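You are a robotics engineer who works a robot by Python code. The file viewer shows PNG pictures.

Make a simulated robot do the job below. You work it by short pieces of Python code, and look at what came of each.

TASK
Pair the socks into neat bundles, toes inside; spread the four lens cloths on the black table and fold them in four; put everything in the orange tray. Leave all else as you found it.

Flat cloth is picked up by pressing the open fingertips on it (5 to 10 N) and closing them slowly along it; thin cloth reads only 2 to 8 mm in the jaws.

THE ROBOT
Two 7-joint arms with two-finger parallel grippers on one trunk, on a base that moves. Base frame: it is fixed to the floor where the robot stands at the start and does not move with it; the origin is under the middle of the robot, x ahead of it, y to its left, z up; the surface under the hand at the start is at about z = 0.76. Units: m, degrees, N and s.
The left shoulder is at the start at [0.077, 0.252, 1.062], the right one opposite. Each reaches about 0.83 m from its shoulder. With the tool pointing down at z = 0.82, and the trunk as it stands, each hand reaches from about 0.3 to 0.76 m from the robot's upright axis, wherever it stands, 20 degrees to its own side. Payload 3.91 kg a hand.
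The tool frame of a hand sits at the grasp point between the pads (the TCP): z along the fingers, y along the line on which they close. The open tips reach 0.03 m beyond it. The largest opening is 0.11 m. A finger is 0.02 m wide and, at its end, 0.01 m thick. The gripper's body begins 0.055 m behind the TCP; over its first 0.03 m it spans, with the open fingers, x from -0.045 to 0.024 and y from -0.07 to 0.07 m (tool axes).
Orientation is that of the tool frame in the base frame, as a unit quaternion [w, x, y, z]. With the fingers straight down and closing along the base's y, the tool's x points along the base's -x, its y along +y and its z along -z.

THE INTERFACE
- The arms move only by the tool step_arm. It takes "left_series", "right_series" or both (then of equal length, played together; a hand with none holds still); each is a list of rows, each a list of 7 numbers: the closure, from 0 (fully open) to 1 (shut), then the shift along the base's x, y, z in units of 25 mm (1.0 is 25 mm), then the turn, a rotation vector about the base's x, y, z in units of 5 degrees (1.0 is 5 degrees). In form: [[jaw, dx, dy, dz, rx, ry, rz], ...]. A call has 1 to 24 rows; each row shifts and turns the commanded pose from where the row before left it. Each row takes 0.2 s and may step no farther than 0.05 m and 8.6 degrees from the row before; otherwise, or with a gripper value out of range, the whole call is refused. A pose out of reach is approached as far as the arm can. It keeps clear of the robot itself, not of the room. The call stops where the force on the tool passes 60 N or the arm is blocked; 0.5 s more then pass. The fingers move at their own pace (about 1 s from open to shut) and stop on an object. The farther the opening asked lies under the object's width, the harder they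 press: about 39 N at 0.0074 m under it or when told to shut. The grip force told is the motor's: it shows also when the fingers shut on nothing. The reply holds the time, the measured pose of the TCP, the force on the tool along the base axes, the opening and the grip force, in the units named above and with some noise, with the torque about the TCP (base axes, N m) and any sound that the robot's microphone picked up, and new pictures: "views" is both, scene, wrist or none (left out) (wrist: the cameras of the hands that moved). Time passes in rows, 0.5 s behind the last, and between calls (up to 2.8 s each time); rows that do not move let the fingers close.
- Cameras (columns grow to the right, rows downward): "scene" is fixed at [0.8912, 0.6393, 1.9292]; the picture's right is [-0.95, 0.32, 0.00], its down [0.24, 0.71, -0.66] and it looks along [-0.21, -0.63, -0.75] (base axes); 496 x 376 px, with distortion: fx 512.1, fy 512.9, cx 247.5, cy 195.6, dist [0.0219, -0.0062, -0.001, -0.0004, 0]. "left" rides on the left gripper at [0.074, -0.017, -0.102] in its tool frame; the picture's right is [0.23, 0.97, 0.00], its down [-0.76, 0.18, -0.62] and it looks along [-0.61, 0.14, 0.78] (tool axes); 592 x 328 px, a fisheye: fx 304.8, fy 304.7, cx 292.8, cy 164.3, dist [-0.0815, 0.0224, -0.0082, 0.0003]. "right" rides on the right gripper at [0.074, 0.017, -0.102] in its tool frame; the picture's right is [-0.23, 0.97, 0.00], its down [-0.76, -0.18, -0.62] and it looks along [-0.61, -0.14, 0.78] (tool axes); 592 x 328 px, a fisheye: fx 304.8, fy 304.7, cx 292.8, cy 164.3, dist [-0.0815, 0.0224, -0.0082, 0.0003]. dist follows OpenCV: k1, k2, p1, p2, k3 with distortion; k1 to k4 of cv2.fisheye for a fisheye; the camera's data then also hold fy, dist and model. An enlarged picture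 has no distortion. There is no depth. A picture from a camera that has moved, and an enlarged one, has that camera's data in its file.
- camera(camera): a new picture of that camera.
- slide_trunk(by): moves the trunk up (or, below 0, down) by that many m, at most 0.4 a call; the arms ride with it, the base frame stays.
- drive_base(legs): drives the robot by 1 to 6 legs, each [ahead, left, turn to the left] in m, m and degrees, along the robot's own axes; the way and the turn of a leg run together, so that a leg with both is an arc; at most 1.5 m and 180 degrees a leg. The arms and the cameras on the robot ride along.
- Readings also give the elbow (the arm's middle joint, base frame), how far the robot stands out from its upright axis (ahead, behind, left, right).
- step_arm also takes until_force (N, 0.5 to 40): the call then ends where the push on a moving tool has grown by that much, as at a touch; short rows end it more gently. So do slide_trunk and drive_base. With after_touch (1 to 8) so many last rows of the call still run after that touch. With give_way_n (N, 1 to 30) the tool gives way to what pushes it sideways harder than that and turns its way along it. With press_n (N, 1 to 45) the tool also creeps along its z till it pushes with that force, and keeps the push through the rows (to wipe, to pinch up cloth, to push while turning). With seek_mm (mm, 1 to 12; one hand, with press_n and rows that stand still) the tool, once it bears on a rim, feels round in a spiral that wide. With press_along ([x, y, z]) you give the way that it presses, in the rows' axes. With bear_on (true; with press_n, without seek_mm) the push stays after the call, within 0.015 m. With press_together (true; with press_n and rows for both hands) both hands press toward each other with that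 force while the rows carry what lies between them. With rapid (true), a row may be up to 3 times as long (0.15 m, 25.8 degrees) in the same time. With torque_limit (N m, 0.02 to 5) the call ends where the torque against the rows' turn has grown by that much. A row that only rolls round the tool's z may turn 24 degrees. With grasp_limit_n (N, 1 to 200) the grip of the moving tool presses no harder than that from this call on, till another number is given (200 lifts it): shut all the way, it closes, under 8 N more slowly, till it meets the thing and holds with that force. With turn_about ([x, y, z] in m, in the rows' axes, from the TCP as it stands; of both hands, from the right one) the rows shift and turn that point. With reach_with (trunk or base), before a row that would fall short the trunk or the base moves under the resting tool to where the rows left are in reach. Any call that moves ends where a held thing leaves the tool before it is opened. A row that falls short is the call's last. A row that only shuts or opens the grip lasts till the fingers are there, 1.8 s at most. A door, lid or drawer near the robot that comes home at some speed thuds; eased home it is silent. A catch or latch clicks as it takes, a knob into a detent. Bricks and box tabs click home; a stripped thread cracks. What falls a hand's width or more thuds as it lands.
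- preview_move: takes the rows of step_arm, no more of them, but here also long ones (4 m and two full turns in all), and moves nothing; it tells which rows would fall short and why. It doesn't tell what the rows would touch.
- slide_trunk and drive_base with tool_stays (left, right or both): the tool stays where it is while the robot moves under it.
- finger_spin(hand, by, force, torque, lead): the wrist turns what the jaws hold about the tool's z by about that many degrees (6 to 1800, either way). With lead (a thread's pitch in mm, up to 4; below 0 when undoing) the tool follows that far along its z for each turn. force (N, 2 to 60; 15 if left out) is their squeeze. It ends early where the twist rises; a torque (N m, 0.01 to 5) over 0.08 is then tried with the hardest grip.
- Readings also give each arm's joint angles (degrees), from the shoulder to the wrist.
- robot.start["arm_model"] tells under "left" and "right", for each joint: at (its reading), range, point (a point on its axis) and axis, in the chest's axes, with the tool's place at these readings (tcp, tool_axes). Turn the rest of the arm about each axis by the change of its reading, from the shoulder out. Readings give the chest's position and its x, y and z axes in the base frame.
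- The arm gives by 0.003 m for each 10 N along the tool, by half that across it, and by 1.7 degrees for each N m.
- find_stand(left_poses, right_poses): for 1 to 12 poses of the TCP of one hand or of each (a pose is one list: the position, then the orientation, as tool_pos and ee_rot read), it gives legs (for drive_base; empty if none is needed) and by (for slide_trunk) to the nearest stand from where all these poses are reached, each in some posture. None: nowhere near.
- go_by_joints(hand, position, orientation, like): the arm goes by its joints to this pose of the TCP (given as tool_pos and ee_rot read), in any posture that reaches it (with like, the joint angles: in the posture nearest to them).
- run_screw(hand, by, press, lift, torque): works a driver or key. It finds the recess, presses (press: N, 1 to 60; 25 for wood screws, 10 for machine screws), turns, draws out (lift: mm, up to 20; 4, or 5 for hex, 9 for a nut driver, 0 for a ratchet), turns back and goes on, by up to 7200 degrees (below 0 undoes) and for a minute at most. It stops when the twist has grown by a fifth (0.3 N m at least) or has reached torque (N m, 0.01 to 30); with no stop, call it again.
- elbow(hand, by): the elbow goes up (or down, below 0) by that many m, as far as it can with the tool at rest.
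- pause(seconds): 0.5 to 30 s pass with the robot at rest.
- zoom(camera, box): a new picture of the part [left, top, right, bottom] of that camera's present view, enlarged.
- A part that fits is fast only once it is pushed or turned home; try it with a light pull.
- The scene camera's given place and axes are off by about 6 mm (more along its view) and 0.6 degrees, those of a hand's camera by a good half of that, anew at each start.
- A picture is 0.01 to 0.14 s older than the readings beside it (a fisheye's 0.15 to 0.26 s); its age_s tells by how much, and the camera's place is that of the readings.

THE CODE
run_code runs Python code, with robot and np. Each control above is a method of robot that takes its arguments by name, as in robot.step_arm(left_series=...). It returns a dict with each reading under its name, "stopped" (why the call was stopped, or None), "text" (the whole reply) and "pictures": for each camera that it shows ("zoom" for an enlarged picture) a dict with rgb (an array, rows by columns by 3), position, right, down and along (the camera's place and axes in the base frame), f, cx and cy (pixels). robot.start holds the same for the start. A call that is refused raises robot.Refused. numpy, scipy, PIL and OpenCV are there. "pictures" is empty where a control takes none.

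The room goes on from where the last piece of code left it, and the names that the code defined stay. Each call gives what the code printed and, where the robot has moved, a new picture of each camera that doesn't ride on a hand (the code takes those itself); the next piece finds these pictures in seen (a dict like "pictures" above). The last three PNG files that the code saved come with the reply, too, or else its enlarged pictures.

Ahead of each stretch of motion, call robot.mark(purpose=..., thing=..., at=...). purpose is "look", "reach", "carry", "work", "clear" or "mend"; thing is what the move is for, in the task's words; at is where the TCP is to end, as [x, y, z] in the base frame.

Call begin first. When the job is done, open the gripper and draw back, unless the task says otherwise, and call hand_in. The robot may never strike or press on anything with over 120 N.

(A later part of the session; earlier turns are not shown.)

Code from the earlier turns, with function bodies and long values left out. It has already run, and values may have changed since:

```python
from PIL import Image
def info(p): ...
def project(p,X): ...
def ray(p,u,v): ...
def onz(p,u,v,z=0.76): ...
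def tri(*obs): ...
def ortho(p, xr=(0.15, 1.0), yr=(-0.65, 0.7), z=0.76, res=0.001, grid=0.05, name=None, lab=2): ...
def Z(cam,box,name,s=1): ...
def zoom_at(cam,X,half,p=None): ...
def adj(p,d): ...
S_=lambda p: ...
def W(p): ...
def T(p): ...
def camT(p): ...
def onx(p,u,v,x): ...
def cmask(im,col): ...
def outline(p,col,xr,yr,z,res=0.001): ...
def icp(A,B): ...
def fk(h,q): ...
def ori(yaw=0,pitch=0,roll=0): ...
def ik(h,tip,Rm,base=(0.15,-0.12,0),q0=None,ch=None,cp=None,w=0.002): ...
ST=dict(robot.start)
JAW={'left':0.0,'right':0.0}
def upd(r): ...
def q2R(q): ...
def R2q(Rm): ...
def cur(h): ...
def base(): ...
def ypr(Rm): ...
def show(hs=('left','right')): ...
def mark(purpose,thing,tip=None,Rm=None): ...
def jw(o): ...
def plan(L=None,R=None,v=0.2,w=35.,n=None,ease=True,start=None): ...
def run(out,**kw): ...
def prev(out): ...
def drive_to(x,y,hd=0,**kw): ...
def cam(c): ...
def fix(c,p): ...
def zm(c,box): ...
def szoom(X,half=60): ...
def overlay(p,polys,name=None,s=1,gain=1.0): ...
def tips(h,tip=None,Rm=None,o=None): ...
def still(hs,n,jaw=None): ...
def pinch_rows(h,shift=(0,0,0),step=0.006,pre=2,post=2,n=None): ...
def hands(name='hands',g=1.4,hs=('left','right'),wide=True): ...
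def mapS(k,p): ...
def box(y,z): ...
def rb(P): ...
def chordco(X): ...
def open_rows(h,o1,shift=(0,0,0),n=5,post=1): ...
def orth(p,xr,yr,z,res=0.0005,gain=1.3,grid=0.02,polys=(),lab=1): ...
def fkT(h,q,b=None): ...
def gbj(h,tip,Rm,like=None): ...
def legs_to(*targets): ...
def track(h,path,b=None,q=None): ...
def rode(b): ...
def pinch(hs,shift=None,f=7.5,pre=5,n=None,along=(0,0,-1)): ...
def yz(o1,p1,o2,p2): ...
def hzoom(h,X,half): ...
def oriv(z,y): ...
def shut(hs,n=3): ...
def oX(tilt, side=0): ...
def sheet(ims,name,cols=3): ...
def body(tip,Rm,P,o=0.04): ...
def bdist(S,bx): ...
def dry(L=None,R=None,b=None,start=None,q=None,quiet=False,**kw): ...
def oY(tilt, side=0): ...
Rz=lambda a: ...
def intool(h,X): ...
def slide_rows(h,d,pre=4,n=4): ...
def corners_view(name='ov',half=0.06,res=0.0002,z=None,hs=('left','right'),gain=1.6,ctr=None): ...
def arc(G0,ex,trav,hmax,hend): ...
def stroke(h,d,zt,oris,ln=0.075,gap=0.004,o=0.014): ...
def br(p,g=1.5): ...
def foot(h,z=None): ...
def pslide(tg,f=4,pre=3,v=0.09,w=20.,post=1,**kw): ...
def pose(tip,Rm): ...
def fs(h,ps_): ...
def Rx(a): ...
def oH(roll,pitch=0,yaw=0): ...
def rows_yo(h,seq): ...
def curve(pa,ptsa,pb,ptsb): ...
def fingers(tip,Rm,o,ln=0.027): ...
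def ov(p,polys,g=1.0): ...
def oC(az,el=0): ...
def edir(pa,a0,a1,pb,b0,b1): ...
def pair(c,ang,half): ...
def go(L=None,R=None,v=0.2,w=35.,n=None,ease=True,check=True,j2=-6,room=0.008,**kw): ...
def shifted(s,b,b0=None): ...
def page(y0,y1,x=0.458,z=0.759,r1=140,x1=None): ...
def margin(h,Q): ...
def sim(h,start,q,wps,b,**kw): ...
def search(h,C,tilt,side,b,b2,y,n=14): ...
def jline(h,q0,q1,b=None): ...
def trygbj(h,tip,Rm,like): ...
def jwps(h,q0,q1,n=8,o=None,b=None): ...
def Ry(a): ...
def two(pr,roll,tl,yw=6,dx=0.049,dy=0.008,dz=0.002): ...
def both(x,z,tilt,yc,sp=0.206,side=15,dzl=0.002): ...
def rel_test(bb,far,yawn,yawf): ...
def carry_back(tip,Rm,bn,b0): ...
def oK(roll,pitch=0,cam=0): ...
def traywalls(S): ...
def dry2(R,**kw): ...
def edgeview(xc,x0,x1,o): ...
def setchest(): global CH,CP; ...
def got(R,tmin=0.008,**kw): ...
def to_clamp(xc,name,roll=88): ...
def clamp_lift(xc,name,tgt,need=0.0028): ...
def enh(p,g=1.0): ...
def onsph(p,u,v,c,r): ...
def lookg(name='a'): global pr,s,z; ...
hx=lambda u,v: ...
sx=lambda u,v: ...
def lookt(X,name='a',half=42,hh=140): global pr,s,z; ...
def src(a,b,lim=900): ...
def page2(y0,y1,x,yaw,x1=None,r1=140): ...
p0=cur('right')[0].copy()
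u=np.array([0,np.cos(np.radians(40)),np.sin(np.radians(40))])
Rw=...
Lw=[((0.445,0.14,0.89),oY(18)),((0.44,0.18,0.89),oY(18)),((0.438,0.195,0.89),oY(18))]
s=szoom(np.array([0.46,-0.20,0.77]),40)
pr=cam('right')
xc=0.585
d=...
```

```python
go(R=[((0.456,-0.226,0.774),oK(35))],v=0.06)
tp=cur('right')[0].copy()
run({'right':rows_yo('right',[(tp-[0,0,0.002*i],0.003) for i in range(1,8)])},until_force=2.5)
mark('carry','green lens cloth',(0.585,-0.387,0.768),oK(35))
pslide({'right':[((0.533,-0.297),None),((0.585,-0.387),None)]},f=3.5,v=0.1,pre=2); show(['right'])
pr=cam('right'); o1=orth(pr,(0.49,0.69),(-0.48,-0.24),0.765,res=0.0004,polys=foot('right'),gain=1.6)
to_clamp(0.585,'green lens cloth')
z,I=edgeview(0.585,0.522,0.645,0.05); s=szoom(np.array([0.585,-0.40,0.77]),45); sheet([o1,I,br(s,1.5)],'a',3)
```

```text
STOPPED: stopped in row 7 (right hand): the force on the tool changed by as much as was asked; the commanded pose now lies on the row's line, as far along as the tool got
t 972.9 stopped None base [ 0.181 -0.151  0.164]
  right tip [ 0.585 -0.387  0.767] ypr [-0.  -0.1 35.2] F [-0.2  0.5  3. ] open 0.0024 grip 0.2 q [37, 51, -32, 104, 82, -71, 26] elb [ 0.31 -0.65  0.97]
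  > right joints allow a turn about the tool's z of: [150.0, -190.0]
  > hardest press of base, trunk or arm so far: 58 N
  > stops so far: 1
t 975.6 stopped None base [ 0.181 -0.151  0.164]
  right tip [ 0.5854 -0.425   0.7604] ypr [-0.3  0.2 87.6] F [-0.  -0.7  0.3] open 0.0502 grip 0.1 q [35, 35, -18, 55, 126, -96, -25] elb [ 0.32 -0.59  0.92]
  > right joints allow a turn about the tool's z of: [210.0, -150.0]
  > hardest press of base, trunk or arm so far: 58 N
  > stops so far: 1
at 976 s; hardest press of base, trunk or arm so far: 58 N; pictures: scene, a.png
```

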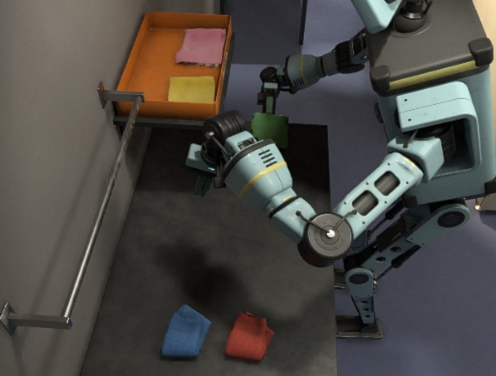

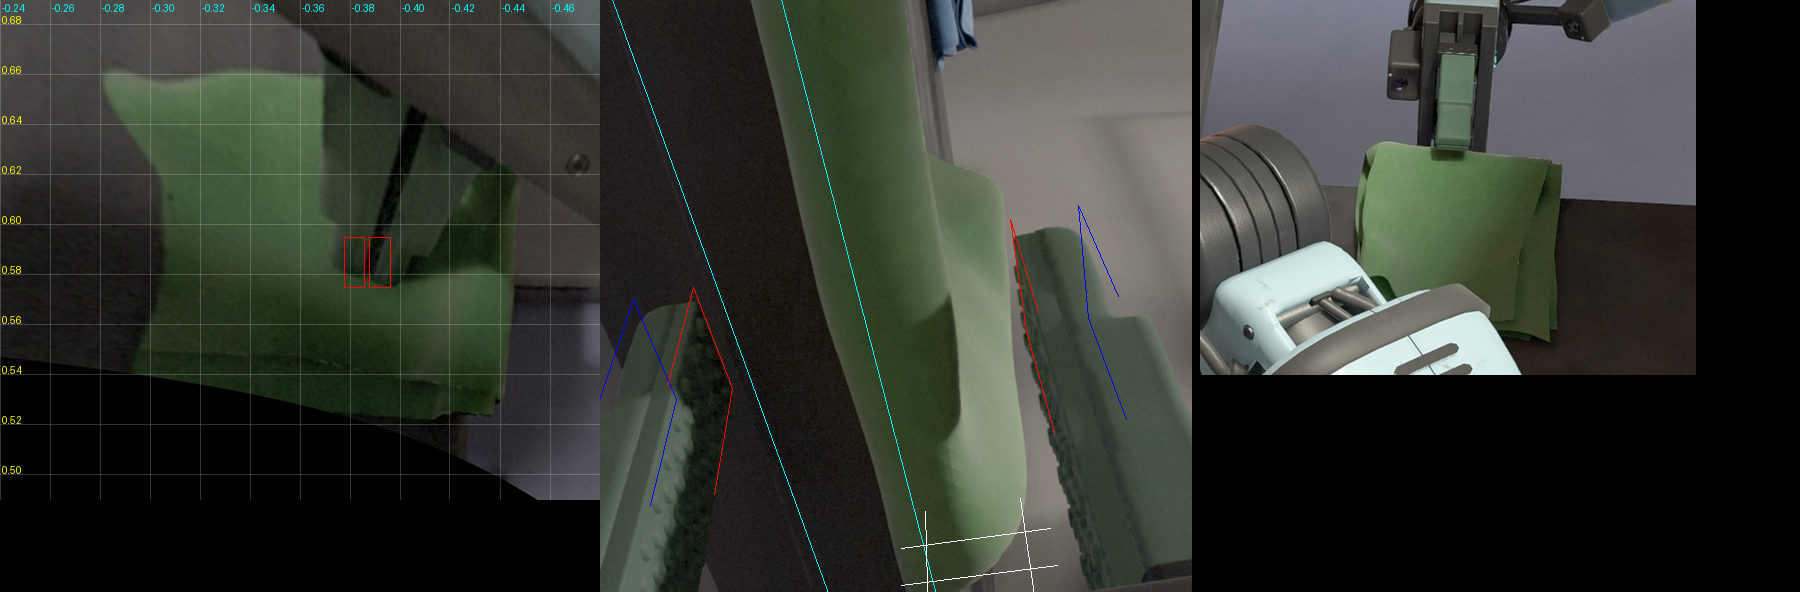

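```python
ok=clamp_lift(0.585,'green lens cloth',(0.795,-0.21,1.09))
if ok and ST['right_opening']<0.006:
    go(R=[((0.585,-0.415,0.80),oK(80)),((0.583,-0.385,0.86),oK(64)),((0.58,-0.36,0.905),oK(54))],v=0.1,w=30); setchest(); show(['right'])
tp=cur('right')[0]; z=hzoom('right',tp+[0,0.01,-0.04],130); s=szoom(tp+[0,0.02,-0.06],45)
sheet([br(z,1.7),br(s,1.5).resize((783,592))],'a',2)
```

```text
t 977.3 stopped None base [ 0.181 -0.151  0.164]
  right tip [ 0.5851 -0.4224  0.7614] ypr [-0.2  0.1 87.6] F [ 0.1 -0.6  0.5] open 0.0027 grip 39.4 q [35, 35, -17, 56, 126, -95, -25] elb [ 0.32 -0.59  0.92]
  > right joints allow a turn about the tool's z of: [210.0, -150.0]
  > hardest press of base, trunk or arm so far: 58 N
  > stops so far: 1
at 977 s; hardest press of base, trunk or arm so far: 58 N; pictures: scene, a.png
```

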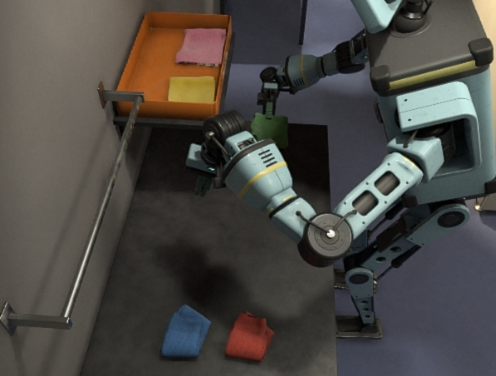

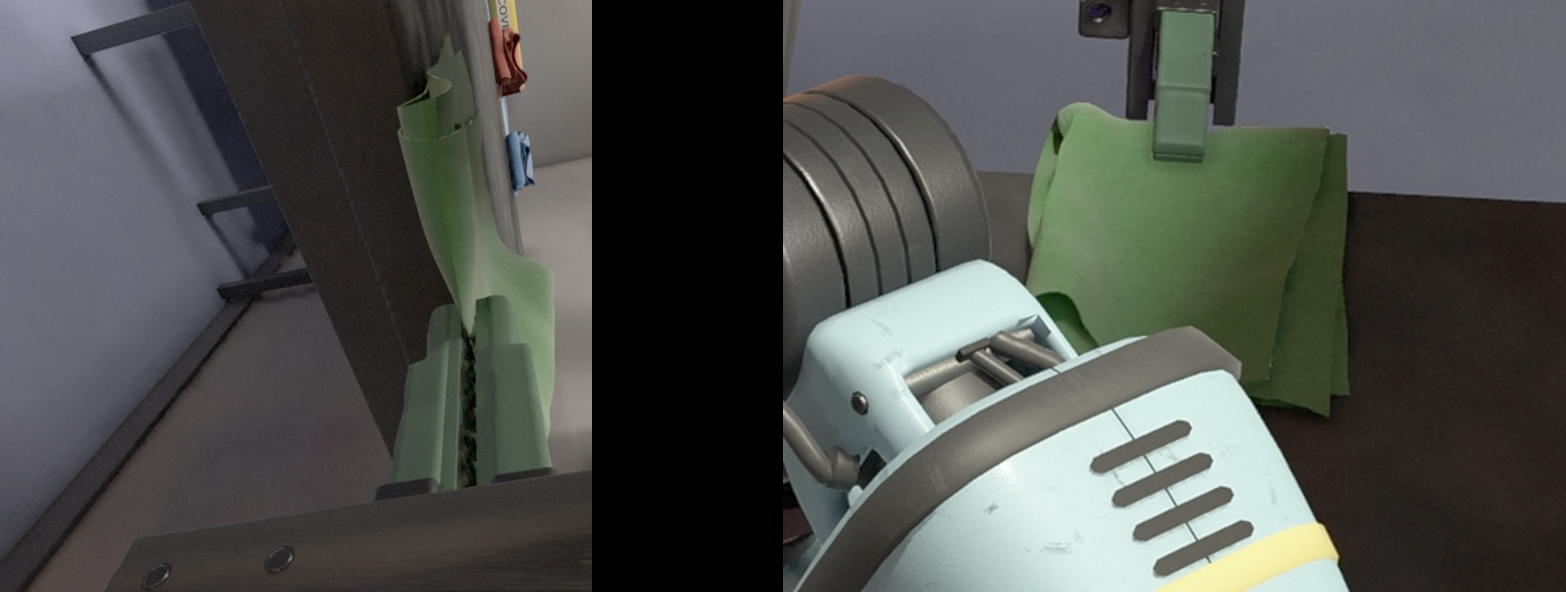

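```python
z=hzoom('right',np.array([0.535,-0.433,0.762]),42)
polys=[(np.array([(x,yy,zz) for zz in(0.75,0.775)]),(255,255,255)) for x in(0.522,) for yy in(-0.4228,-0.433,-0.443)]+[(np.array([(0.532,yy,zz) for zz in(0.75,0.775)]),(255,255,0)) for yy in(-0.4228,-0.433,-0.443)]
sheet([br(z,1.8).resize((900,900),Image.LANCZOS),ov(z,polys,1.8).resize((900,900),Image.LANCZOS)],'a',2)
```

```text
at 977 s; hardest press of base, trunk or arm so far: 58 N; pictures: a.png
```

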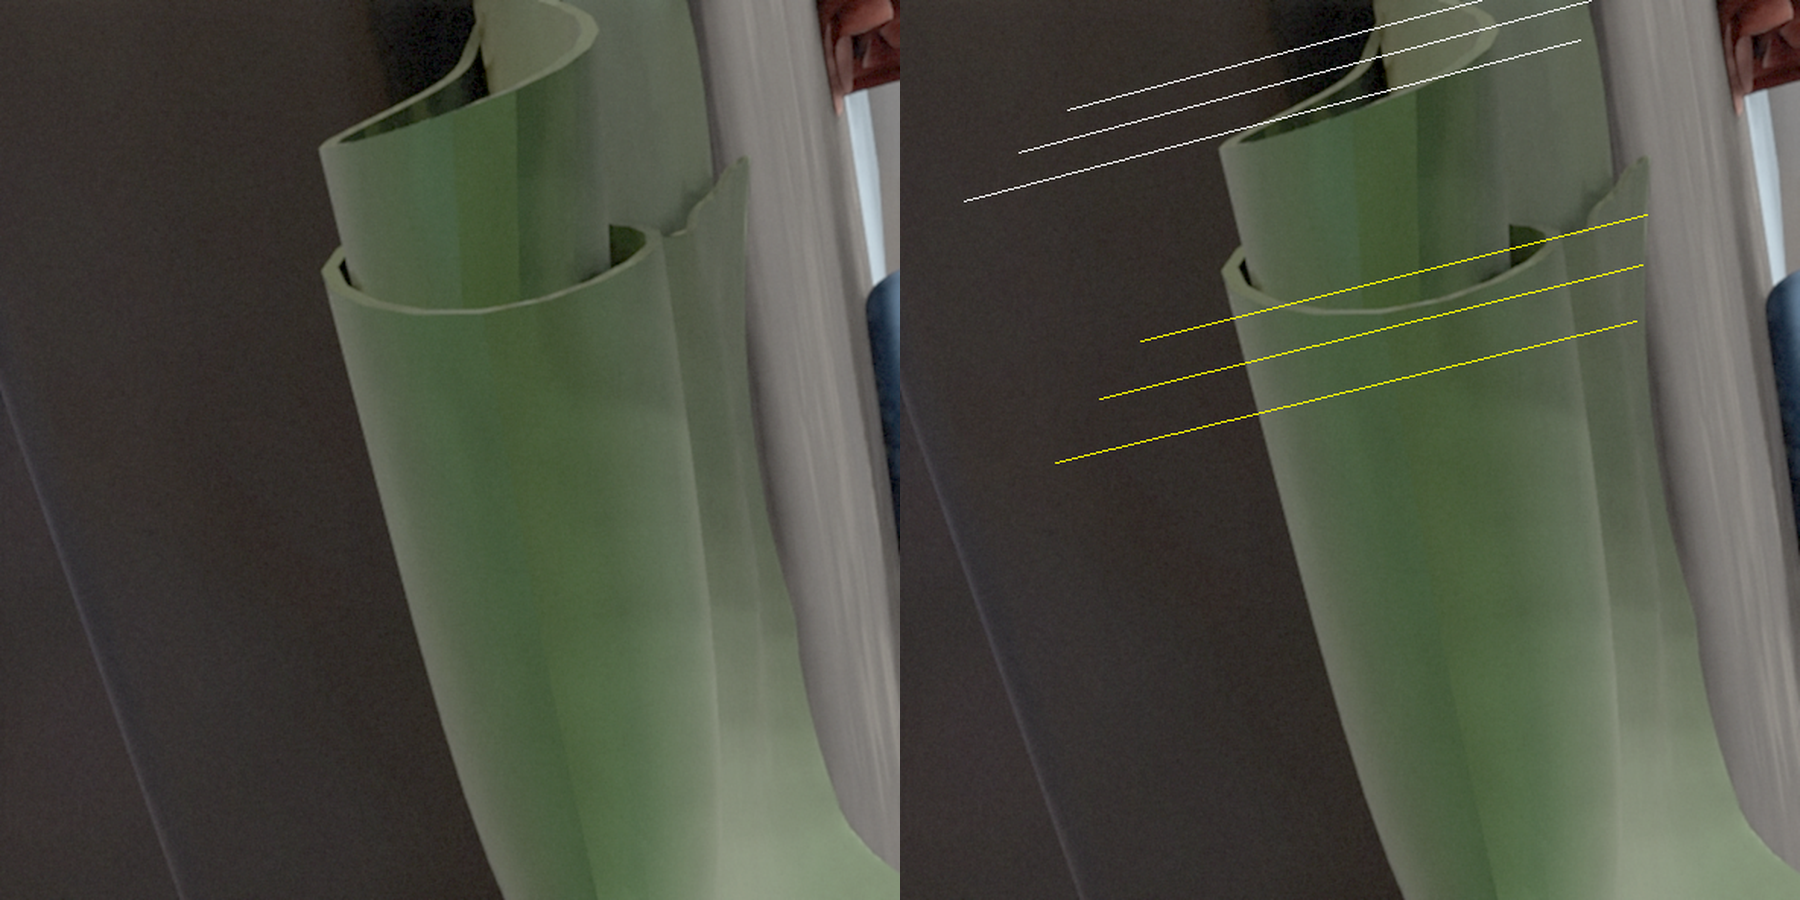

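```python
go(R=[((0.585,-0.415,0.80),oK(82)),((0.583,-0.385,0.855),oK(68)),((0.58,-0.365,0.89),oK(58))],v=0.1,w=30); setchest(); show(['right'])
tp=cur('right')[0]; z=hzoom('right',tp+[0,0.01,-0.04],130); s=szoom(tp+[0,0.02,-0.06],45)
sheet([br(z,1.7),br(s,1.5).resize((783,592))],'a',2)
```

```text
t 979.7 stopped None base [ 0.181 -0.151  0.164]
  right tip [ 0.5795 -0.3648  0.8901] ypr [ 0.2  0.1 58.2] F [-0.2 -0.4 -0.2] open 0.0027 grip 39.3 q [34, 55, -20, 109, 109, -71, 20] elb [ 0.3  -0.67  0.99]
  > right joints allow a turn about the tool's z of: [160.0, -190.0]
  > hardest press of base, trunk or arm so far: 58 N
  > stops so far: 1
at 980 s; hardest press of base, trunk or arm so far: 58 N; pictures: scene, a.png
```

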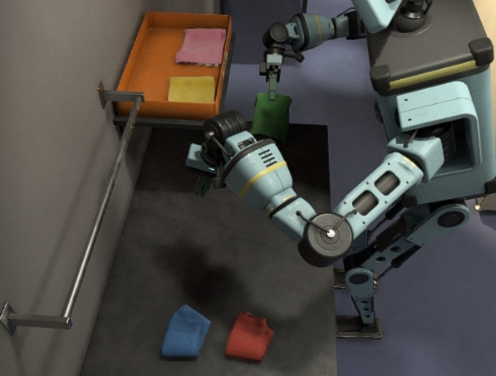

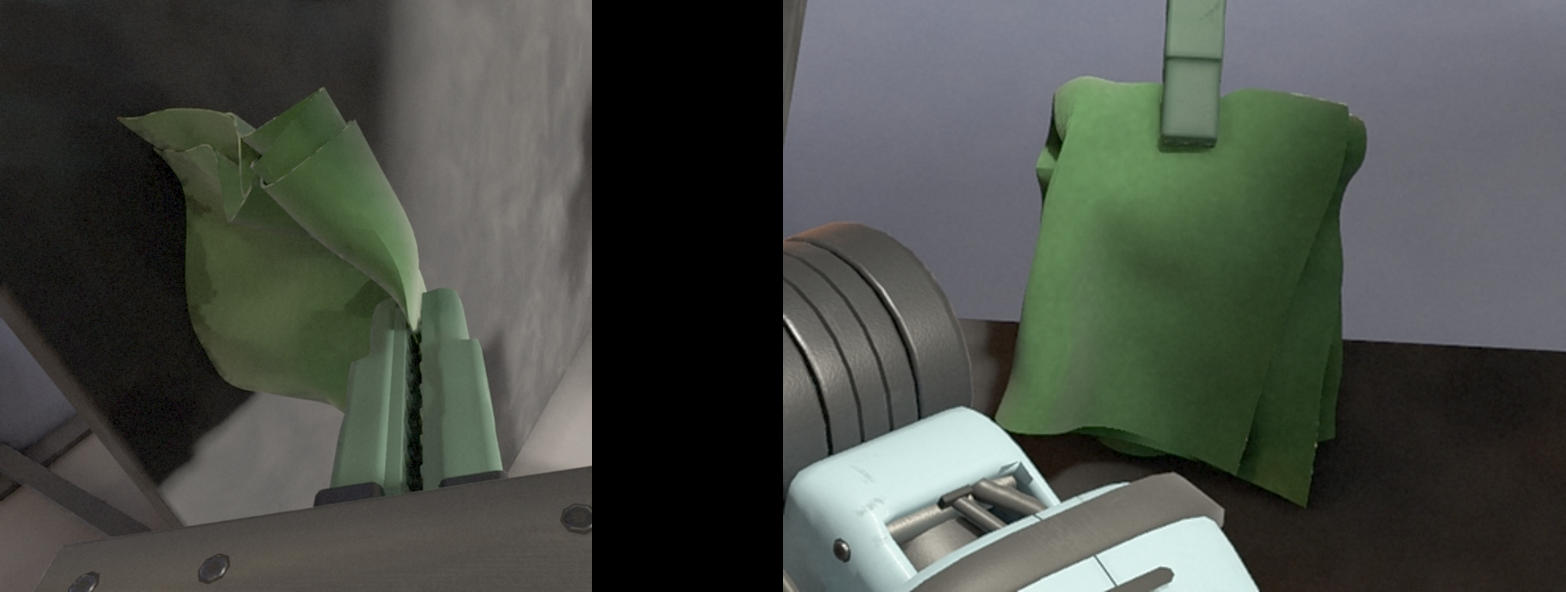

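```python
W1=[((0.572,-0.345,0.97),oK(50)),((0.565,-0.315,1.11),oK(47)),((0.60,-0.265,1.26),oK(47)),((0.70,-0.185,1.29),oK(50)),((0.795,-0.112,1.275),oK(52))]
d=dry2(W1,v=0.15); got(W1,v=0.15); show(['right'])
tp=cur('right')[0]; s=szoom(tp+[0,0,-0.11],65); z=hzoom('right',tp+[0,0,-0.08],120)
sheet([br(z,1.4),br(s,1.2).resize((783,592))],'a',2)
```

```text
right n 24 err 0.0001 min [34, 2, -44, 39, 99, -97, 20] max [120, 59, -20, 125, 114, -70, 77] elb [ 0.55 -0.4   1.25] {}
   hand-hand 0.256
   tray 0.079 q [120, 2, -44, 39, 99, -91, 44]
t 985.3 stopped None base [ 0.181 -0.151  0.164]
  right tip [ 0.7951 -0.1119  1.2749] ypr [-0.3  0.2 52. ] F [ 0.4 -0.7  0.1] open 0.0027 grip 39.4 q [120, 2, -42, 40, 97, -92, 45] elb [ 0.56 -0.39  1.25]
  > right joints allow a turn about the tool's z of: [130.0, -210.0]
  > hardest press of base, trunk or arm so far: 58 N
  > stops so far: 1
at 986 s; hardest press of base, trunk or arm so far: 58 N; pictures: scene, a.png
```

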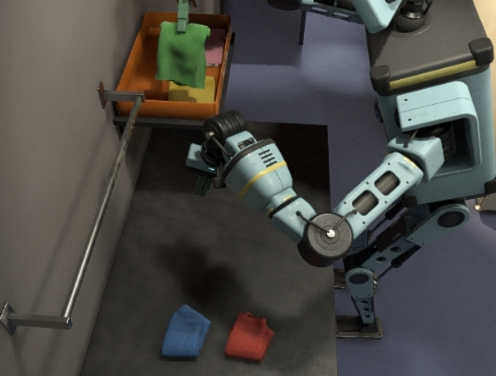

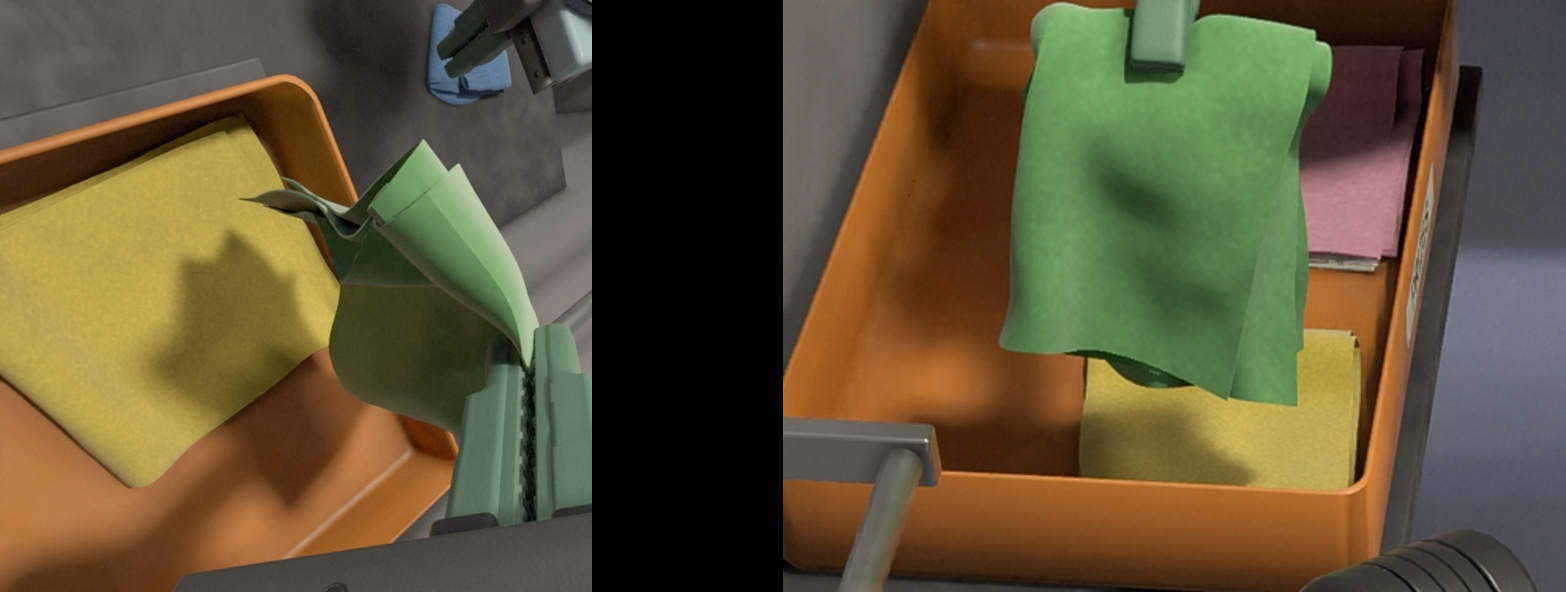

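```python
k=496/783; sx=lambda u,v:((u-783)*k,v*k)
for a in((240,199),(283,178)):
    for b in((1296,404),(1302,350),(1228,398)):
        X,e=tri((z,*a),(s,*sx(*b))); print(a,b,X.round(3),e)
for zz in(1.13,1.14): print('far top corner',onz(s,*sx(1001,345),zz).round(3),'mid bottom',onz(s,*sx(1150,388),zz).round(3),'hand far-bottom',onz(z,345,385,zz).round(3),onz(z,330,330,zz).round(3))
```

```text
(240, 199) (1296, 404) [ 0.75  -0.106  1.119] [0.002, 0.002]
(240, 199) (1302, 350) [ 0.747 -0.115  1.141] [0.0019, 0.0019]
(240, 199) (1228, 398) [ 0.764 -0.104  1.12 ] [0.0123, 0.0123]
(283, 178) (1296, 404) [ 0.747 -0.09   1.131] [0.0021, 0.0021]
(283, 178) (1302, 350) [ 0.745 -0.1    1.152] [0.002, 0.002]
(283, 178) (1228, 398) [ 0.761 -0.088  1.133] [0.012, 0.012]
far top corner [ 0.876 -0.121  1.13 ] mid bottom [ 0.808 -0.097  1.13 ] hand far-bottom [ 0.846 -0.11   1.13 ] [ 0.817 -0.103  1.13 ]
far top corner [ 0.872 -0.108  1.14 ] mid bottom [ 0.805 -0.084  1.14 ] hand far-bottom [ 0.841 -0.114  1.14 ] [ 0.813 -0.107  1.14 ]
at 986 s; hardest press of base, trunk or arm so far: 58 N; pictures: none, as the robot has not moved
```

```python
xb=0.791
W2=[((xb,-0.096,1.228),oK(52)),((xb,-0.104,1.208),oK(51)),((xb,-0.128,1.186),oK(49)),((xb,-0.165,1.155),oK(43)),((xb,-0.196,1.127),oK(36)),((xb,-0.213,1.108),oK(32))]
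d=dry2(W2,v=0.08); got(W2,v=0.08); show(['right'])
X=np.array([xb,-0.17,1.08]); s=szoom(X,55); z=hzoom('right',X,140)
sheet([br(z,1.4),br(s,1.2).resize((783,592))],'a',2)
```

```text
right n 16 err 0.0002 min [105, 2, -52, 40, 90, -97, 45] max [120, 16, -42, 62, 97, -87, 48] elb [ 0.55 -0.48  1.16] {'shelf': 0.001}
   hand-hand 0.228
   tray 0.054 q [105, 16, -52, 62, 90, -97, 45]
t 989.2 stopped None base [ 0.181 -0.151  0.164]
  right tip [ 0.7905 -0.2133  1.1075] ypr [-0.  -0.3 32. ] F [ 0.6 -0.1  0.1] open 0.0027 grip 39.2 q [106, 16, -52, 62, 91, -97, 45] elb [ 0.55 -0.48  1.16]
  > right joints allow a turn about the tool's z of: [120.0, -210.0]
  > hardest press of base, trunk or arm so far: 58 N
  > stops so far: 1
at 989 s; hardest press of base, trunk or arm so far: 58 N; pictures: scene, a.png
```

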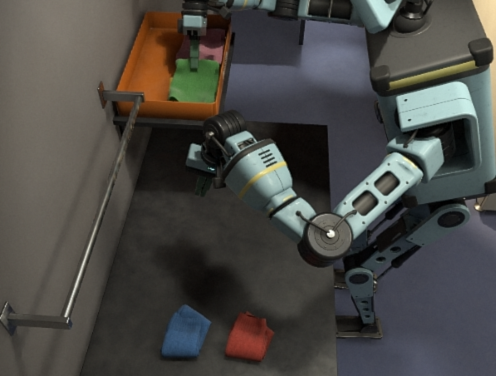

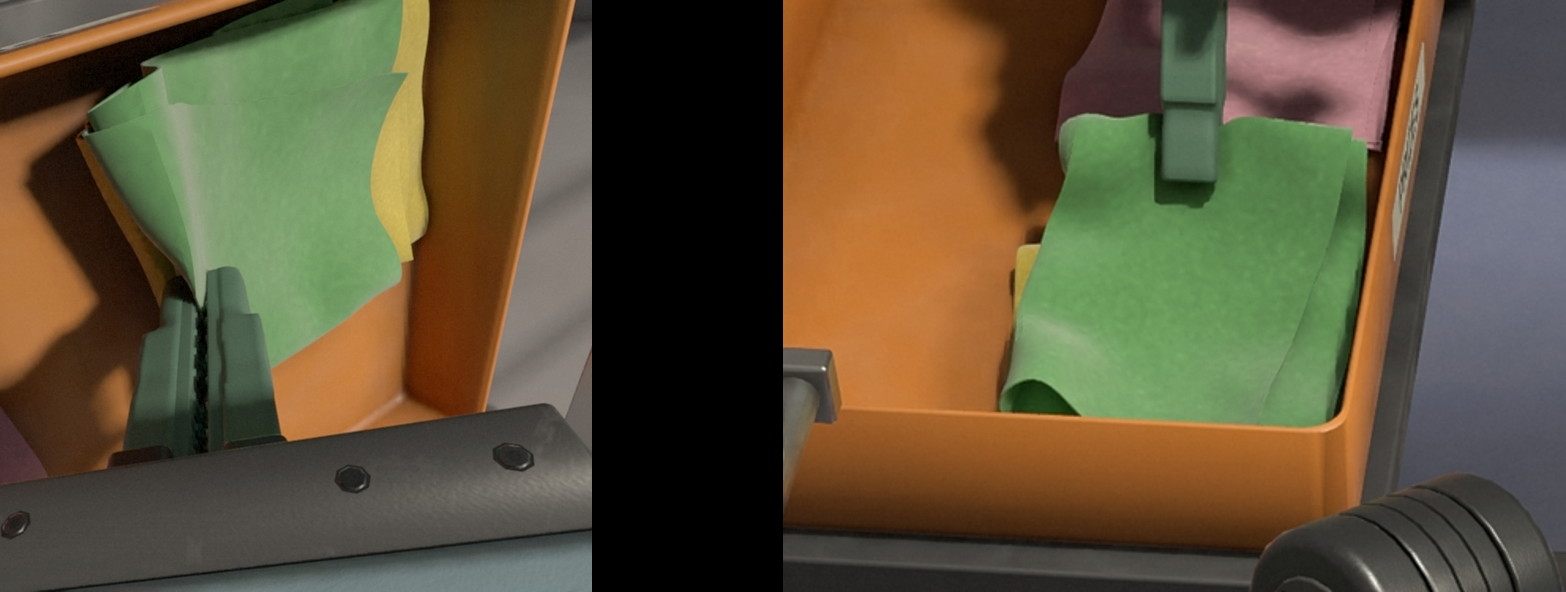

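```python
got([((xb,-0.217,1.089),oK(34))],v=0.04,until_force=3); show(['right'])
tp=cur('right')[0].copy()
mark('clear','green lens cloth',(0.775,-0.22,1.175),oK(24))
run({'right':rows_yo('right',[(tp+[0,0,0.001],0.012)]*3)})
got([(tp+[0,-0.009,0.012],oK(33),0.012),(tp+[0,-0.02,0.034],oK(30),0.012),((xb,-0.235,1.15),oK(26),0.012),((0.785,-0.215,1.18),oK(24),0.012)],v=0.09); show(['right'])
s=szoom(np.array([0.82,-0.25,1.07]),65); pr=cam('right')
sheet([br(s,1.2).resize((783,592)),orth(pr,(0.70,0.90),(-0.30,-0.03),1.072,res=0.00034,gain=1.3)],'a',2)
```

```text
t 990.8 stopped None base [ 0.181 -0.151  0.164]
  right tip [ 0.7911 -0.217   1.0898] ypr [-0.1  0.  33.9] F [ 0.1 -0.4  0.5] open 0.0027 grip 39.0 q [103, 18, -51, 64, 91, -94, 44] elb [ 0.55 -0.49  1.15]
  > right joints allow a turn about the tool's z of: [130.0, -210.0]
  > hardest press of base, trunk or arm so far: 58 N
  > stops so far: 1
t 994.1 stopped None base [ 0.181 -0.151  0.164]
  right tip [ 0.7851 -0.2156  1.1801] ypr [ 0.3  0.1 24.3] F [ 0.6 -0.4 -0.1] open 0.0122 grip 0.1 q [118, 12, -55, 53, 90, -105, 45] elb [ 0.56 -0.45  1.23]
  > right joints allow a turn about the tool's z of: [120.0, -210.0]
  > hardest press of base, trunk or arm so far: 58 N
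  > stops so far: 1
at 994 s; hardest press of base, trunk or arm so far: 58 N; pictures: scene, a.png
```

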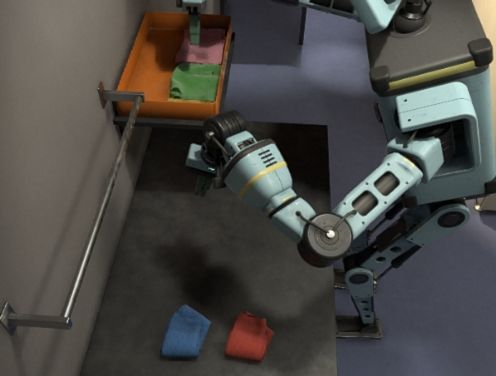

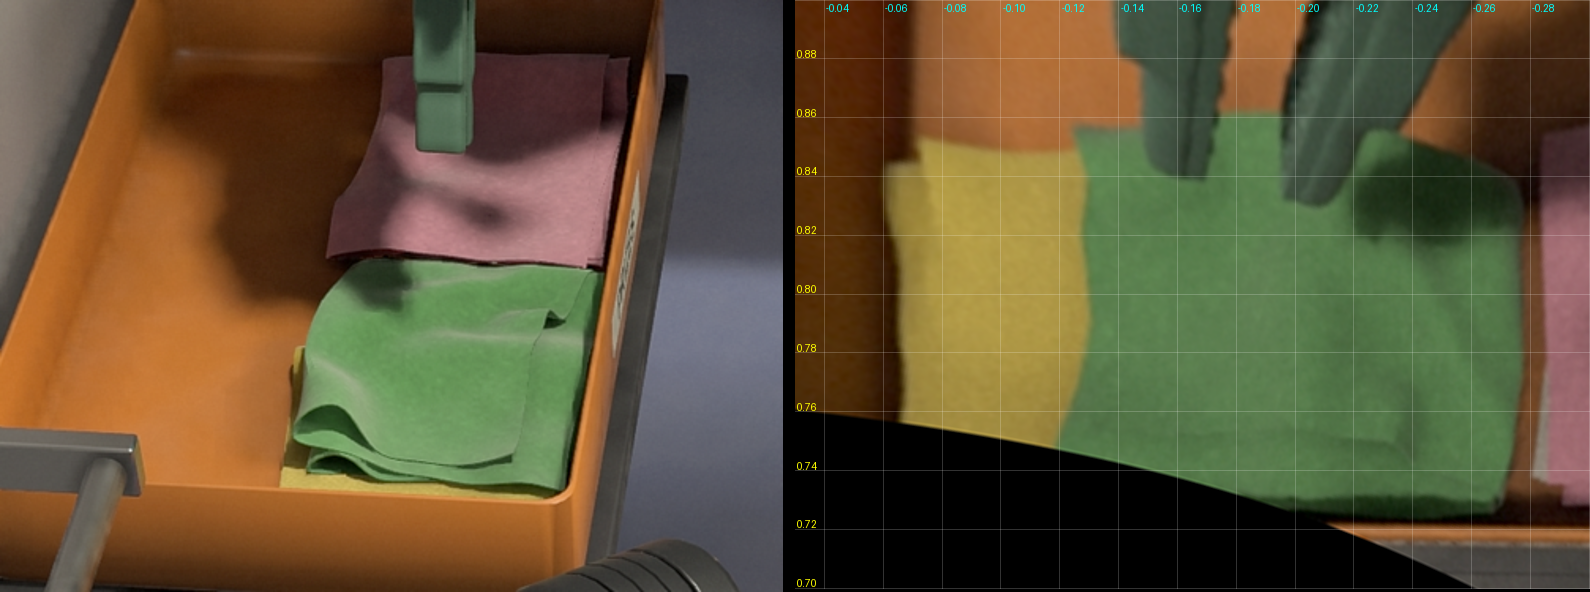

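```python
s=szoom(np.array([0.79,-0.19,1.075]),30)
z=hzoom('right',np.array([0.775,-0.20,1.075]),95)
sheet([br(s,1.2).resize((1056,800),Image.LANCZOS),br(z,1.4).resize((800,800),Image.LANCZOS)],'a',2)
orth(s,(0.70,0.90),(-0.30,-0.08),1.075,res=0.00025,gain=1.2).save('b.png')
```

```text
at 994 s; hardest press of base, trunk or arm so far: 58 N; pictures: a.png, b.png
```

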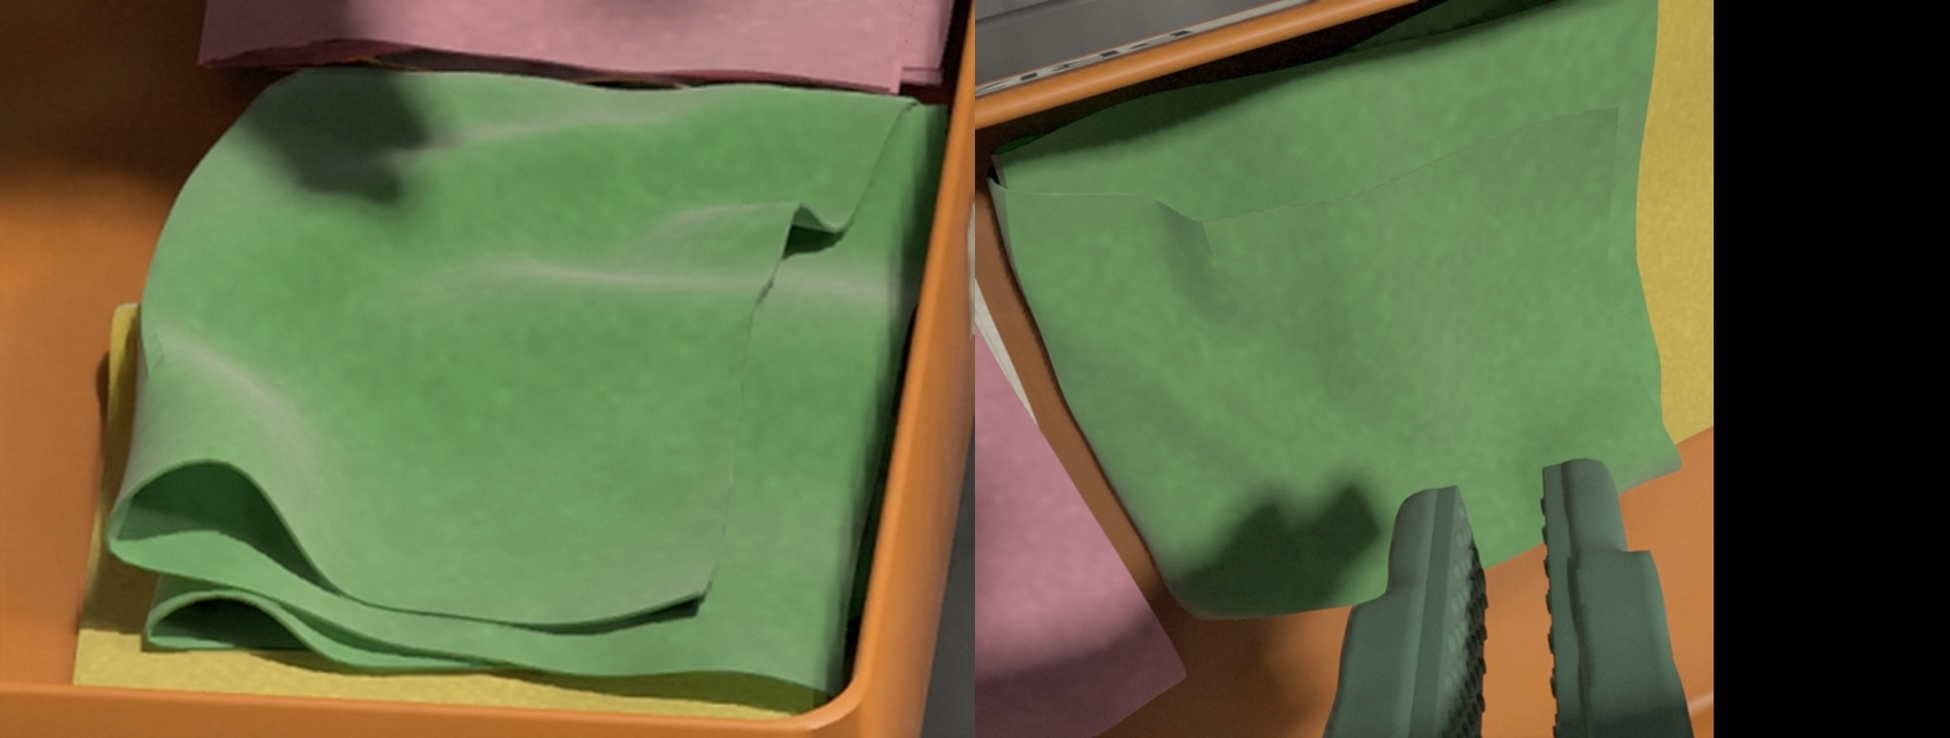

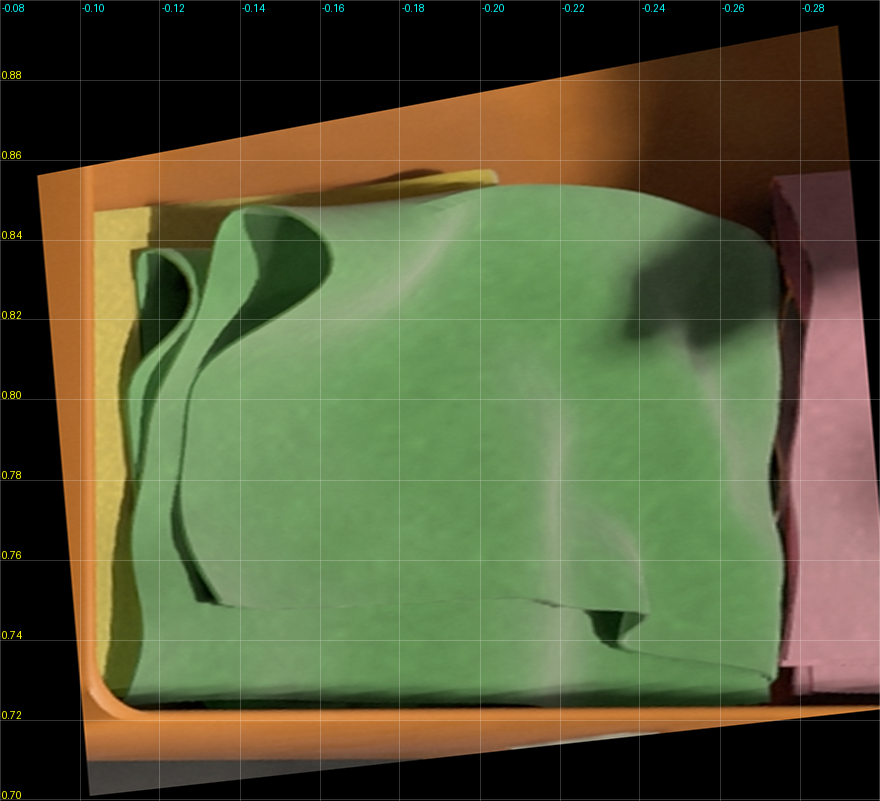

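```python
sx=lambda u,v:(u*0.5088,v*0.5088); hx=lambda u,v:((u-975)*0.8016,v*0.8016)
print('top corner',tri((s,*sx(708,592)),(z,*hx(1617,109))))
print('loop top',tri((s,*sx(205,461)),(z,*hx(1668,440))),tri((s,*sx(110,545)),(z,*hx(1681,465))))
print('pucker',tri((s,*sx(800,204)),(z,*hx(1203,222))))
z2=hzoom('right',np.array([0.74,-0.125,1.075]),45); br(z2,1.6).resize((888,888),Image.LANCZOS).save('a.png')
print('layer2 corner',onz(s,*sx(828,696),1.071).round(3),'bottom loop',onz(s,*sx(143,648),1.068).round(3))
Rp=ori(53)
d=dry2([((0.78,-0.17,1.12),Rp,0.034),((0.777,-0.157,1.073),Rp),((0.763,-0.144,1.073),Rp)])
```

```text
top corner (array([ 0.7513, -0.1326,  1.0776]), [0.0036, 0.0036])
loop top (array([ 0.8318, -0.1394,  1.0939]), [0.0023, 0.0023]) (array([ 0.8472, -0.1305,  1.0832]), [0.0027, 0.0027])
pucker (array([ 0.7467, -0.2342,  1.0804]), [0.0016, 0.0016])
layer2 corner [ 0.726 -0.115  1.071] bottom loop [ 0.839 -0.122  1.068]
right n 12 err 0.0002 min [115, -3, -71, 39, 79, -111, -6] max [123, 11, -55, 53, 91, -105, 45] elb [ 0.56 -0.36  1.21] {'shelf': -0.012}
   hand-hand 0.174
   tray 0.022 q [115, -3, -70, 50, 80, -107, -1]
at 994 s; hardest press of base, trunk or arm so far: 58 N; pictures: a.png
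```

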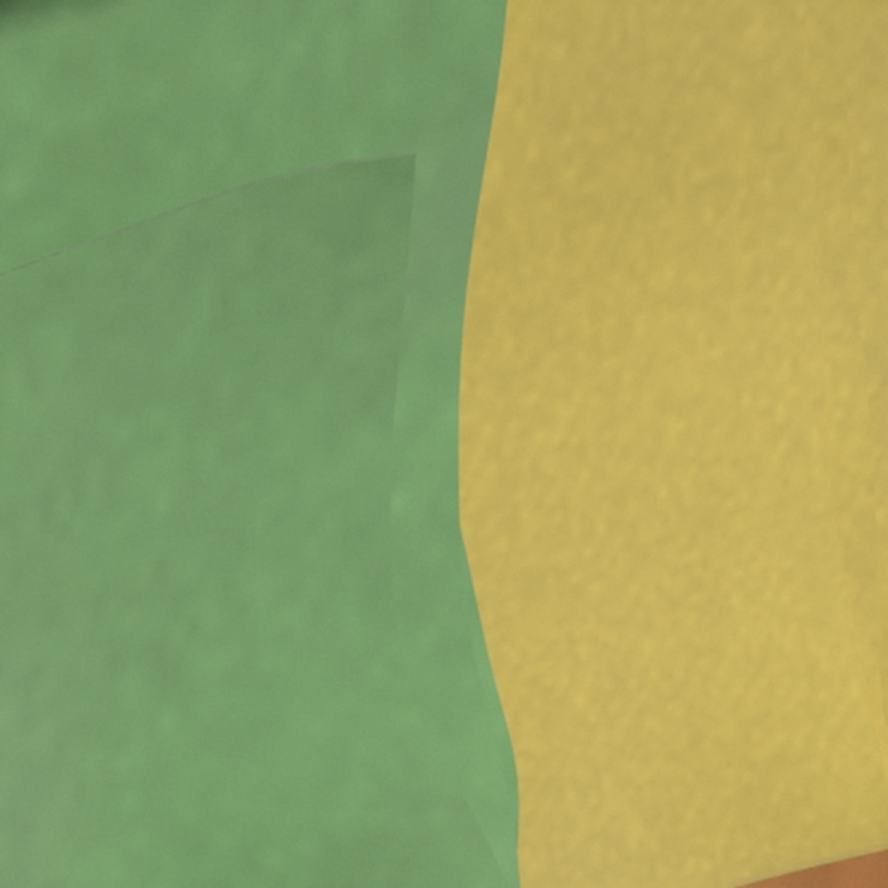

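```python
Rp=ori(56); e=np.array([-0.829,0.559,0]); c0=np.array([0.782,-0.154,1.077])
mark('mend','green lens cloth',c0+0.024*e,Rp)
got([((0.785,-0.18,1.13),Rx(10)@ori(35),0.025),(c0+[0,0,0.014],Rp,0.033),(c0,Rp,0.033)],v=0.12,w=45)
t0=T(ST['right_wrist_torque']).copy(); f0=T(ST['right_wrist_force']).copy()
d_=W(0.003*e)/0.025
rows=[[JAW['right'],0,0,0,0,0,0]]*6+[[jw(o),*d_,0,0,0] for o in(0.027,0.021,0.015,0.009)]+[[jw(0.009),0,0,0,0,0,0]]
run({'right':np.array(rows,float)},press_n=6,press_along=[0,0,-1],bear_on=True); show(['right'])
df=T(ST['right_wrist_force'])-f0; dt=T(ST['right_wrist_torque'])-t0; print(df.round(2),dt.round(3))
s=szoom(np.array([0.79,-0.19,1.075]),32); z=hzoom('right',np.array([0.77,-0.15,1.075]),100)
sheet([br(s,1.2).resize((1056,800),Image.LANCZOS),br(z,1.4).resize((800,800),Image.LANCZOS)],'a',2)
```

```text
t 998.8 stopped None base [ 0.181 -0.151  0.164]
  right tip [ 0.7727 -0.1477  1.0674] ypr [55.7 -0.   0. ] F [ 1.3 -1.4  7.1] open 0.0076 grip 0.1 q [116, -4, -72, 47, 80, -106, -6] elb [ 0.56 -0.35  1.21]
  > right joints allow a turn about the tool's z of: [180.0, -160.0]
  > hardest press of base, trunk or arm so far: 58 N
  > stops so far: 1
[ 0.57 -1.06  6.8 ] [-0.029 -0.034  0.   ]
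at 999 s; hardest press of base, trunk or arm so far: 58 N; pictures: scene, a.png
```

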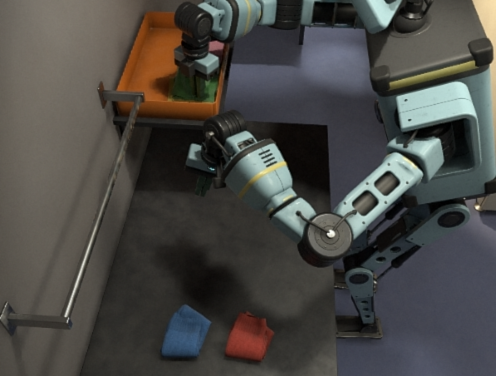

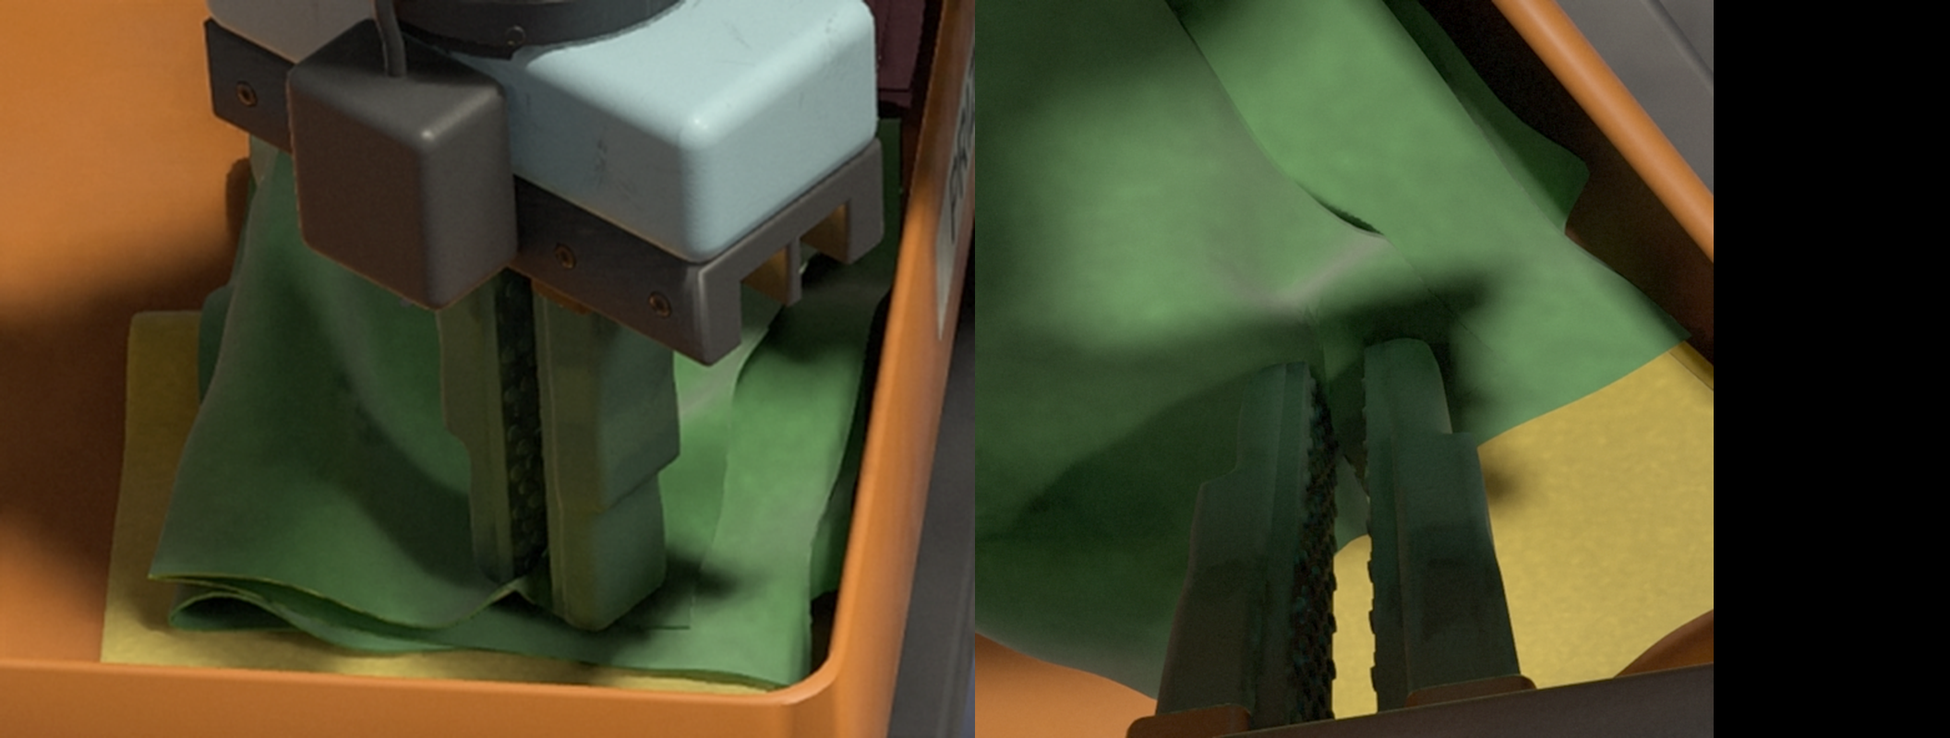

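```python
d_=W(0.0029*e)/0.025
rows=[[JAW['right'],0,0,0,0,0,0]]+[[jw(o),*d_,0,0,0] for o in(0.0135,0.019,0.025,0.031)]+[[jw(0.031),0,0,0,0,0,0]]
run({'right':np.array(rows,float)},press_n=5,press_along=[0,0,-1]); show(['right'])
tp=cur('right')[0].copy()
mark('clear','green lens cloth',(0.765,-0.19,1.17),oK(15))
got([(tp+[0,0,0.025],Rp,0.031),((0.768,-0.16,1.135),Rx(6)@ori(42),0.03),((0.765,-0.19,1.17),Rx(15)@ori(25),0.02)],v=0.1,w=45); show(['right'])
s=szoom(np.array([0.79,-0.19,1.075]),32); pr=cam('right')
sheet([br(s,1.2).resize((1056,800),Image.LANCZOS),orth(pr,(0.70,0.90),(-0.30,-0.05),1.072,res=0.00028,gain=1.3)],'a',2)
```

```text
t 1000.3 stopped None base [ 0.181 -0.151  0.164]
  right tip [ 0.7633 -0.1415  1.0679] ypr [55.6  0.2 -0.3] F [ 2.7 -1.8  5.8] open 0.0308 grip 0.2 q [115, -3, -71, 50, 80, -106, -3] elb [ 0.56 -0.36  1.21]
  > right joints allow a turn about the tool's z of: [180.0, -160.0]
  > hardest press of base, trunk or arm so far: 58 N
  > stops so far: 1
t 1002.3 stopped None base [ 0.181 -0.151  0.164]
  right tip [ 0.7635 -0.1888  1.1682] ypr [24.6  5.9 13.8] F [ 0.6  0.1 -0.1] open 0.02 grip 0.1 q [120, 8, -63, 55, 91, -107, 26] elb [ 0.56 -0.43  1.24]
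  > right joints allow a turn about the tool's z of: [140.0, -190.0]
  > hardest press of base, trunk or arm so far: 58 N
  > stops so far: 1
at 1002 s; hardest press of base, trunk or arm so far: 58 N; pictures: scene, a.png
```

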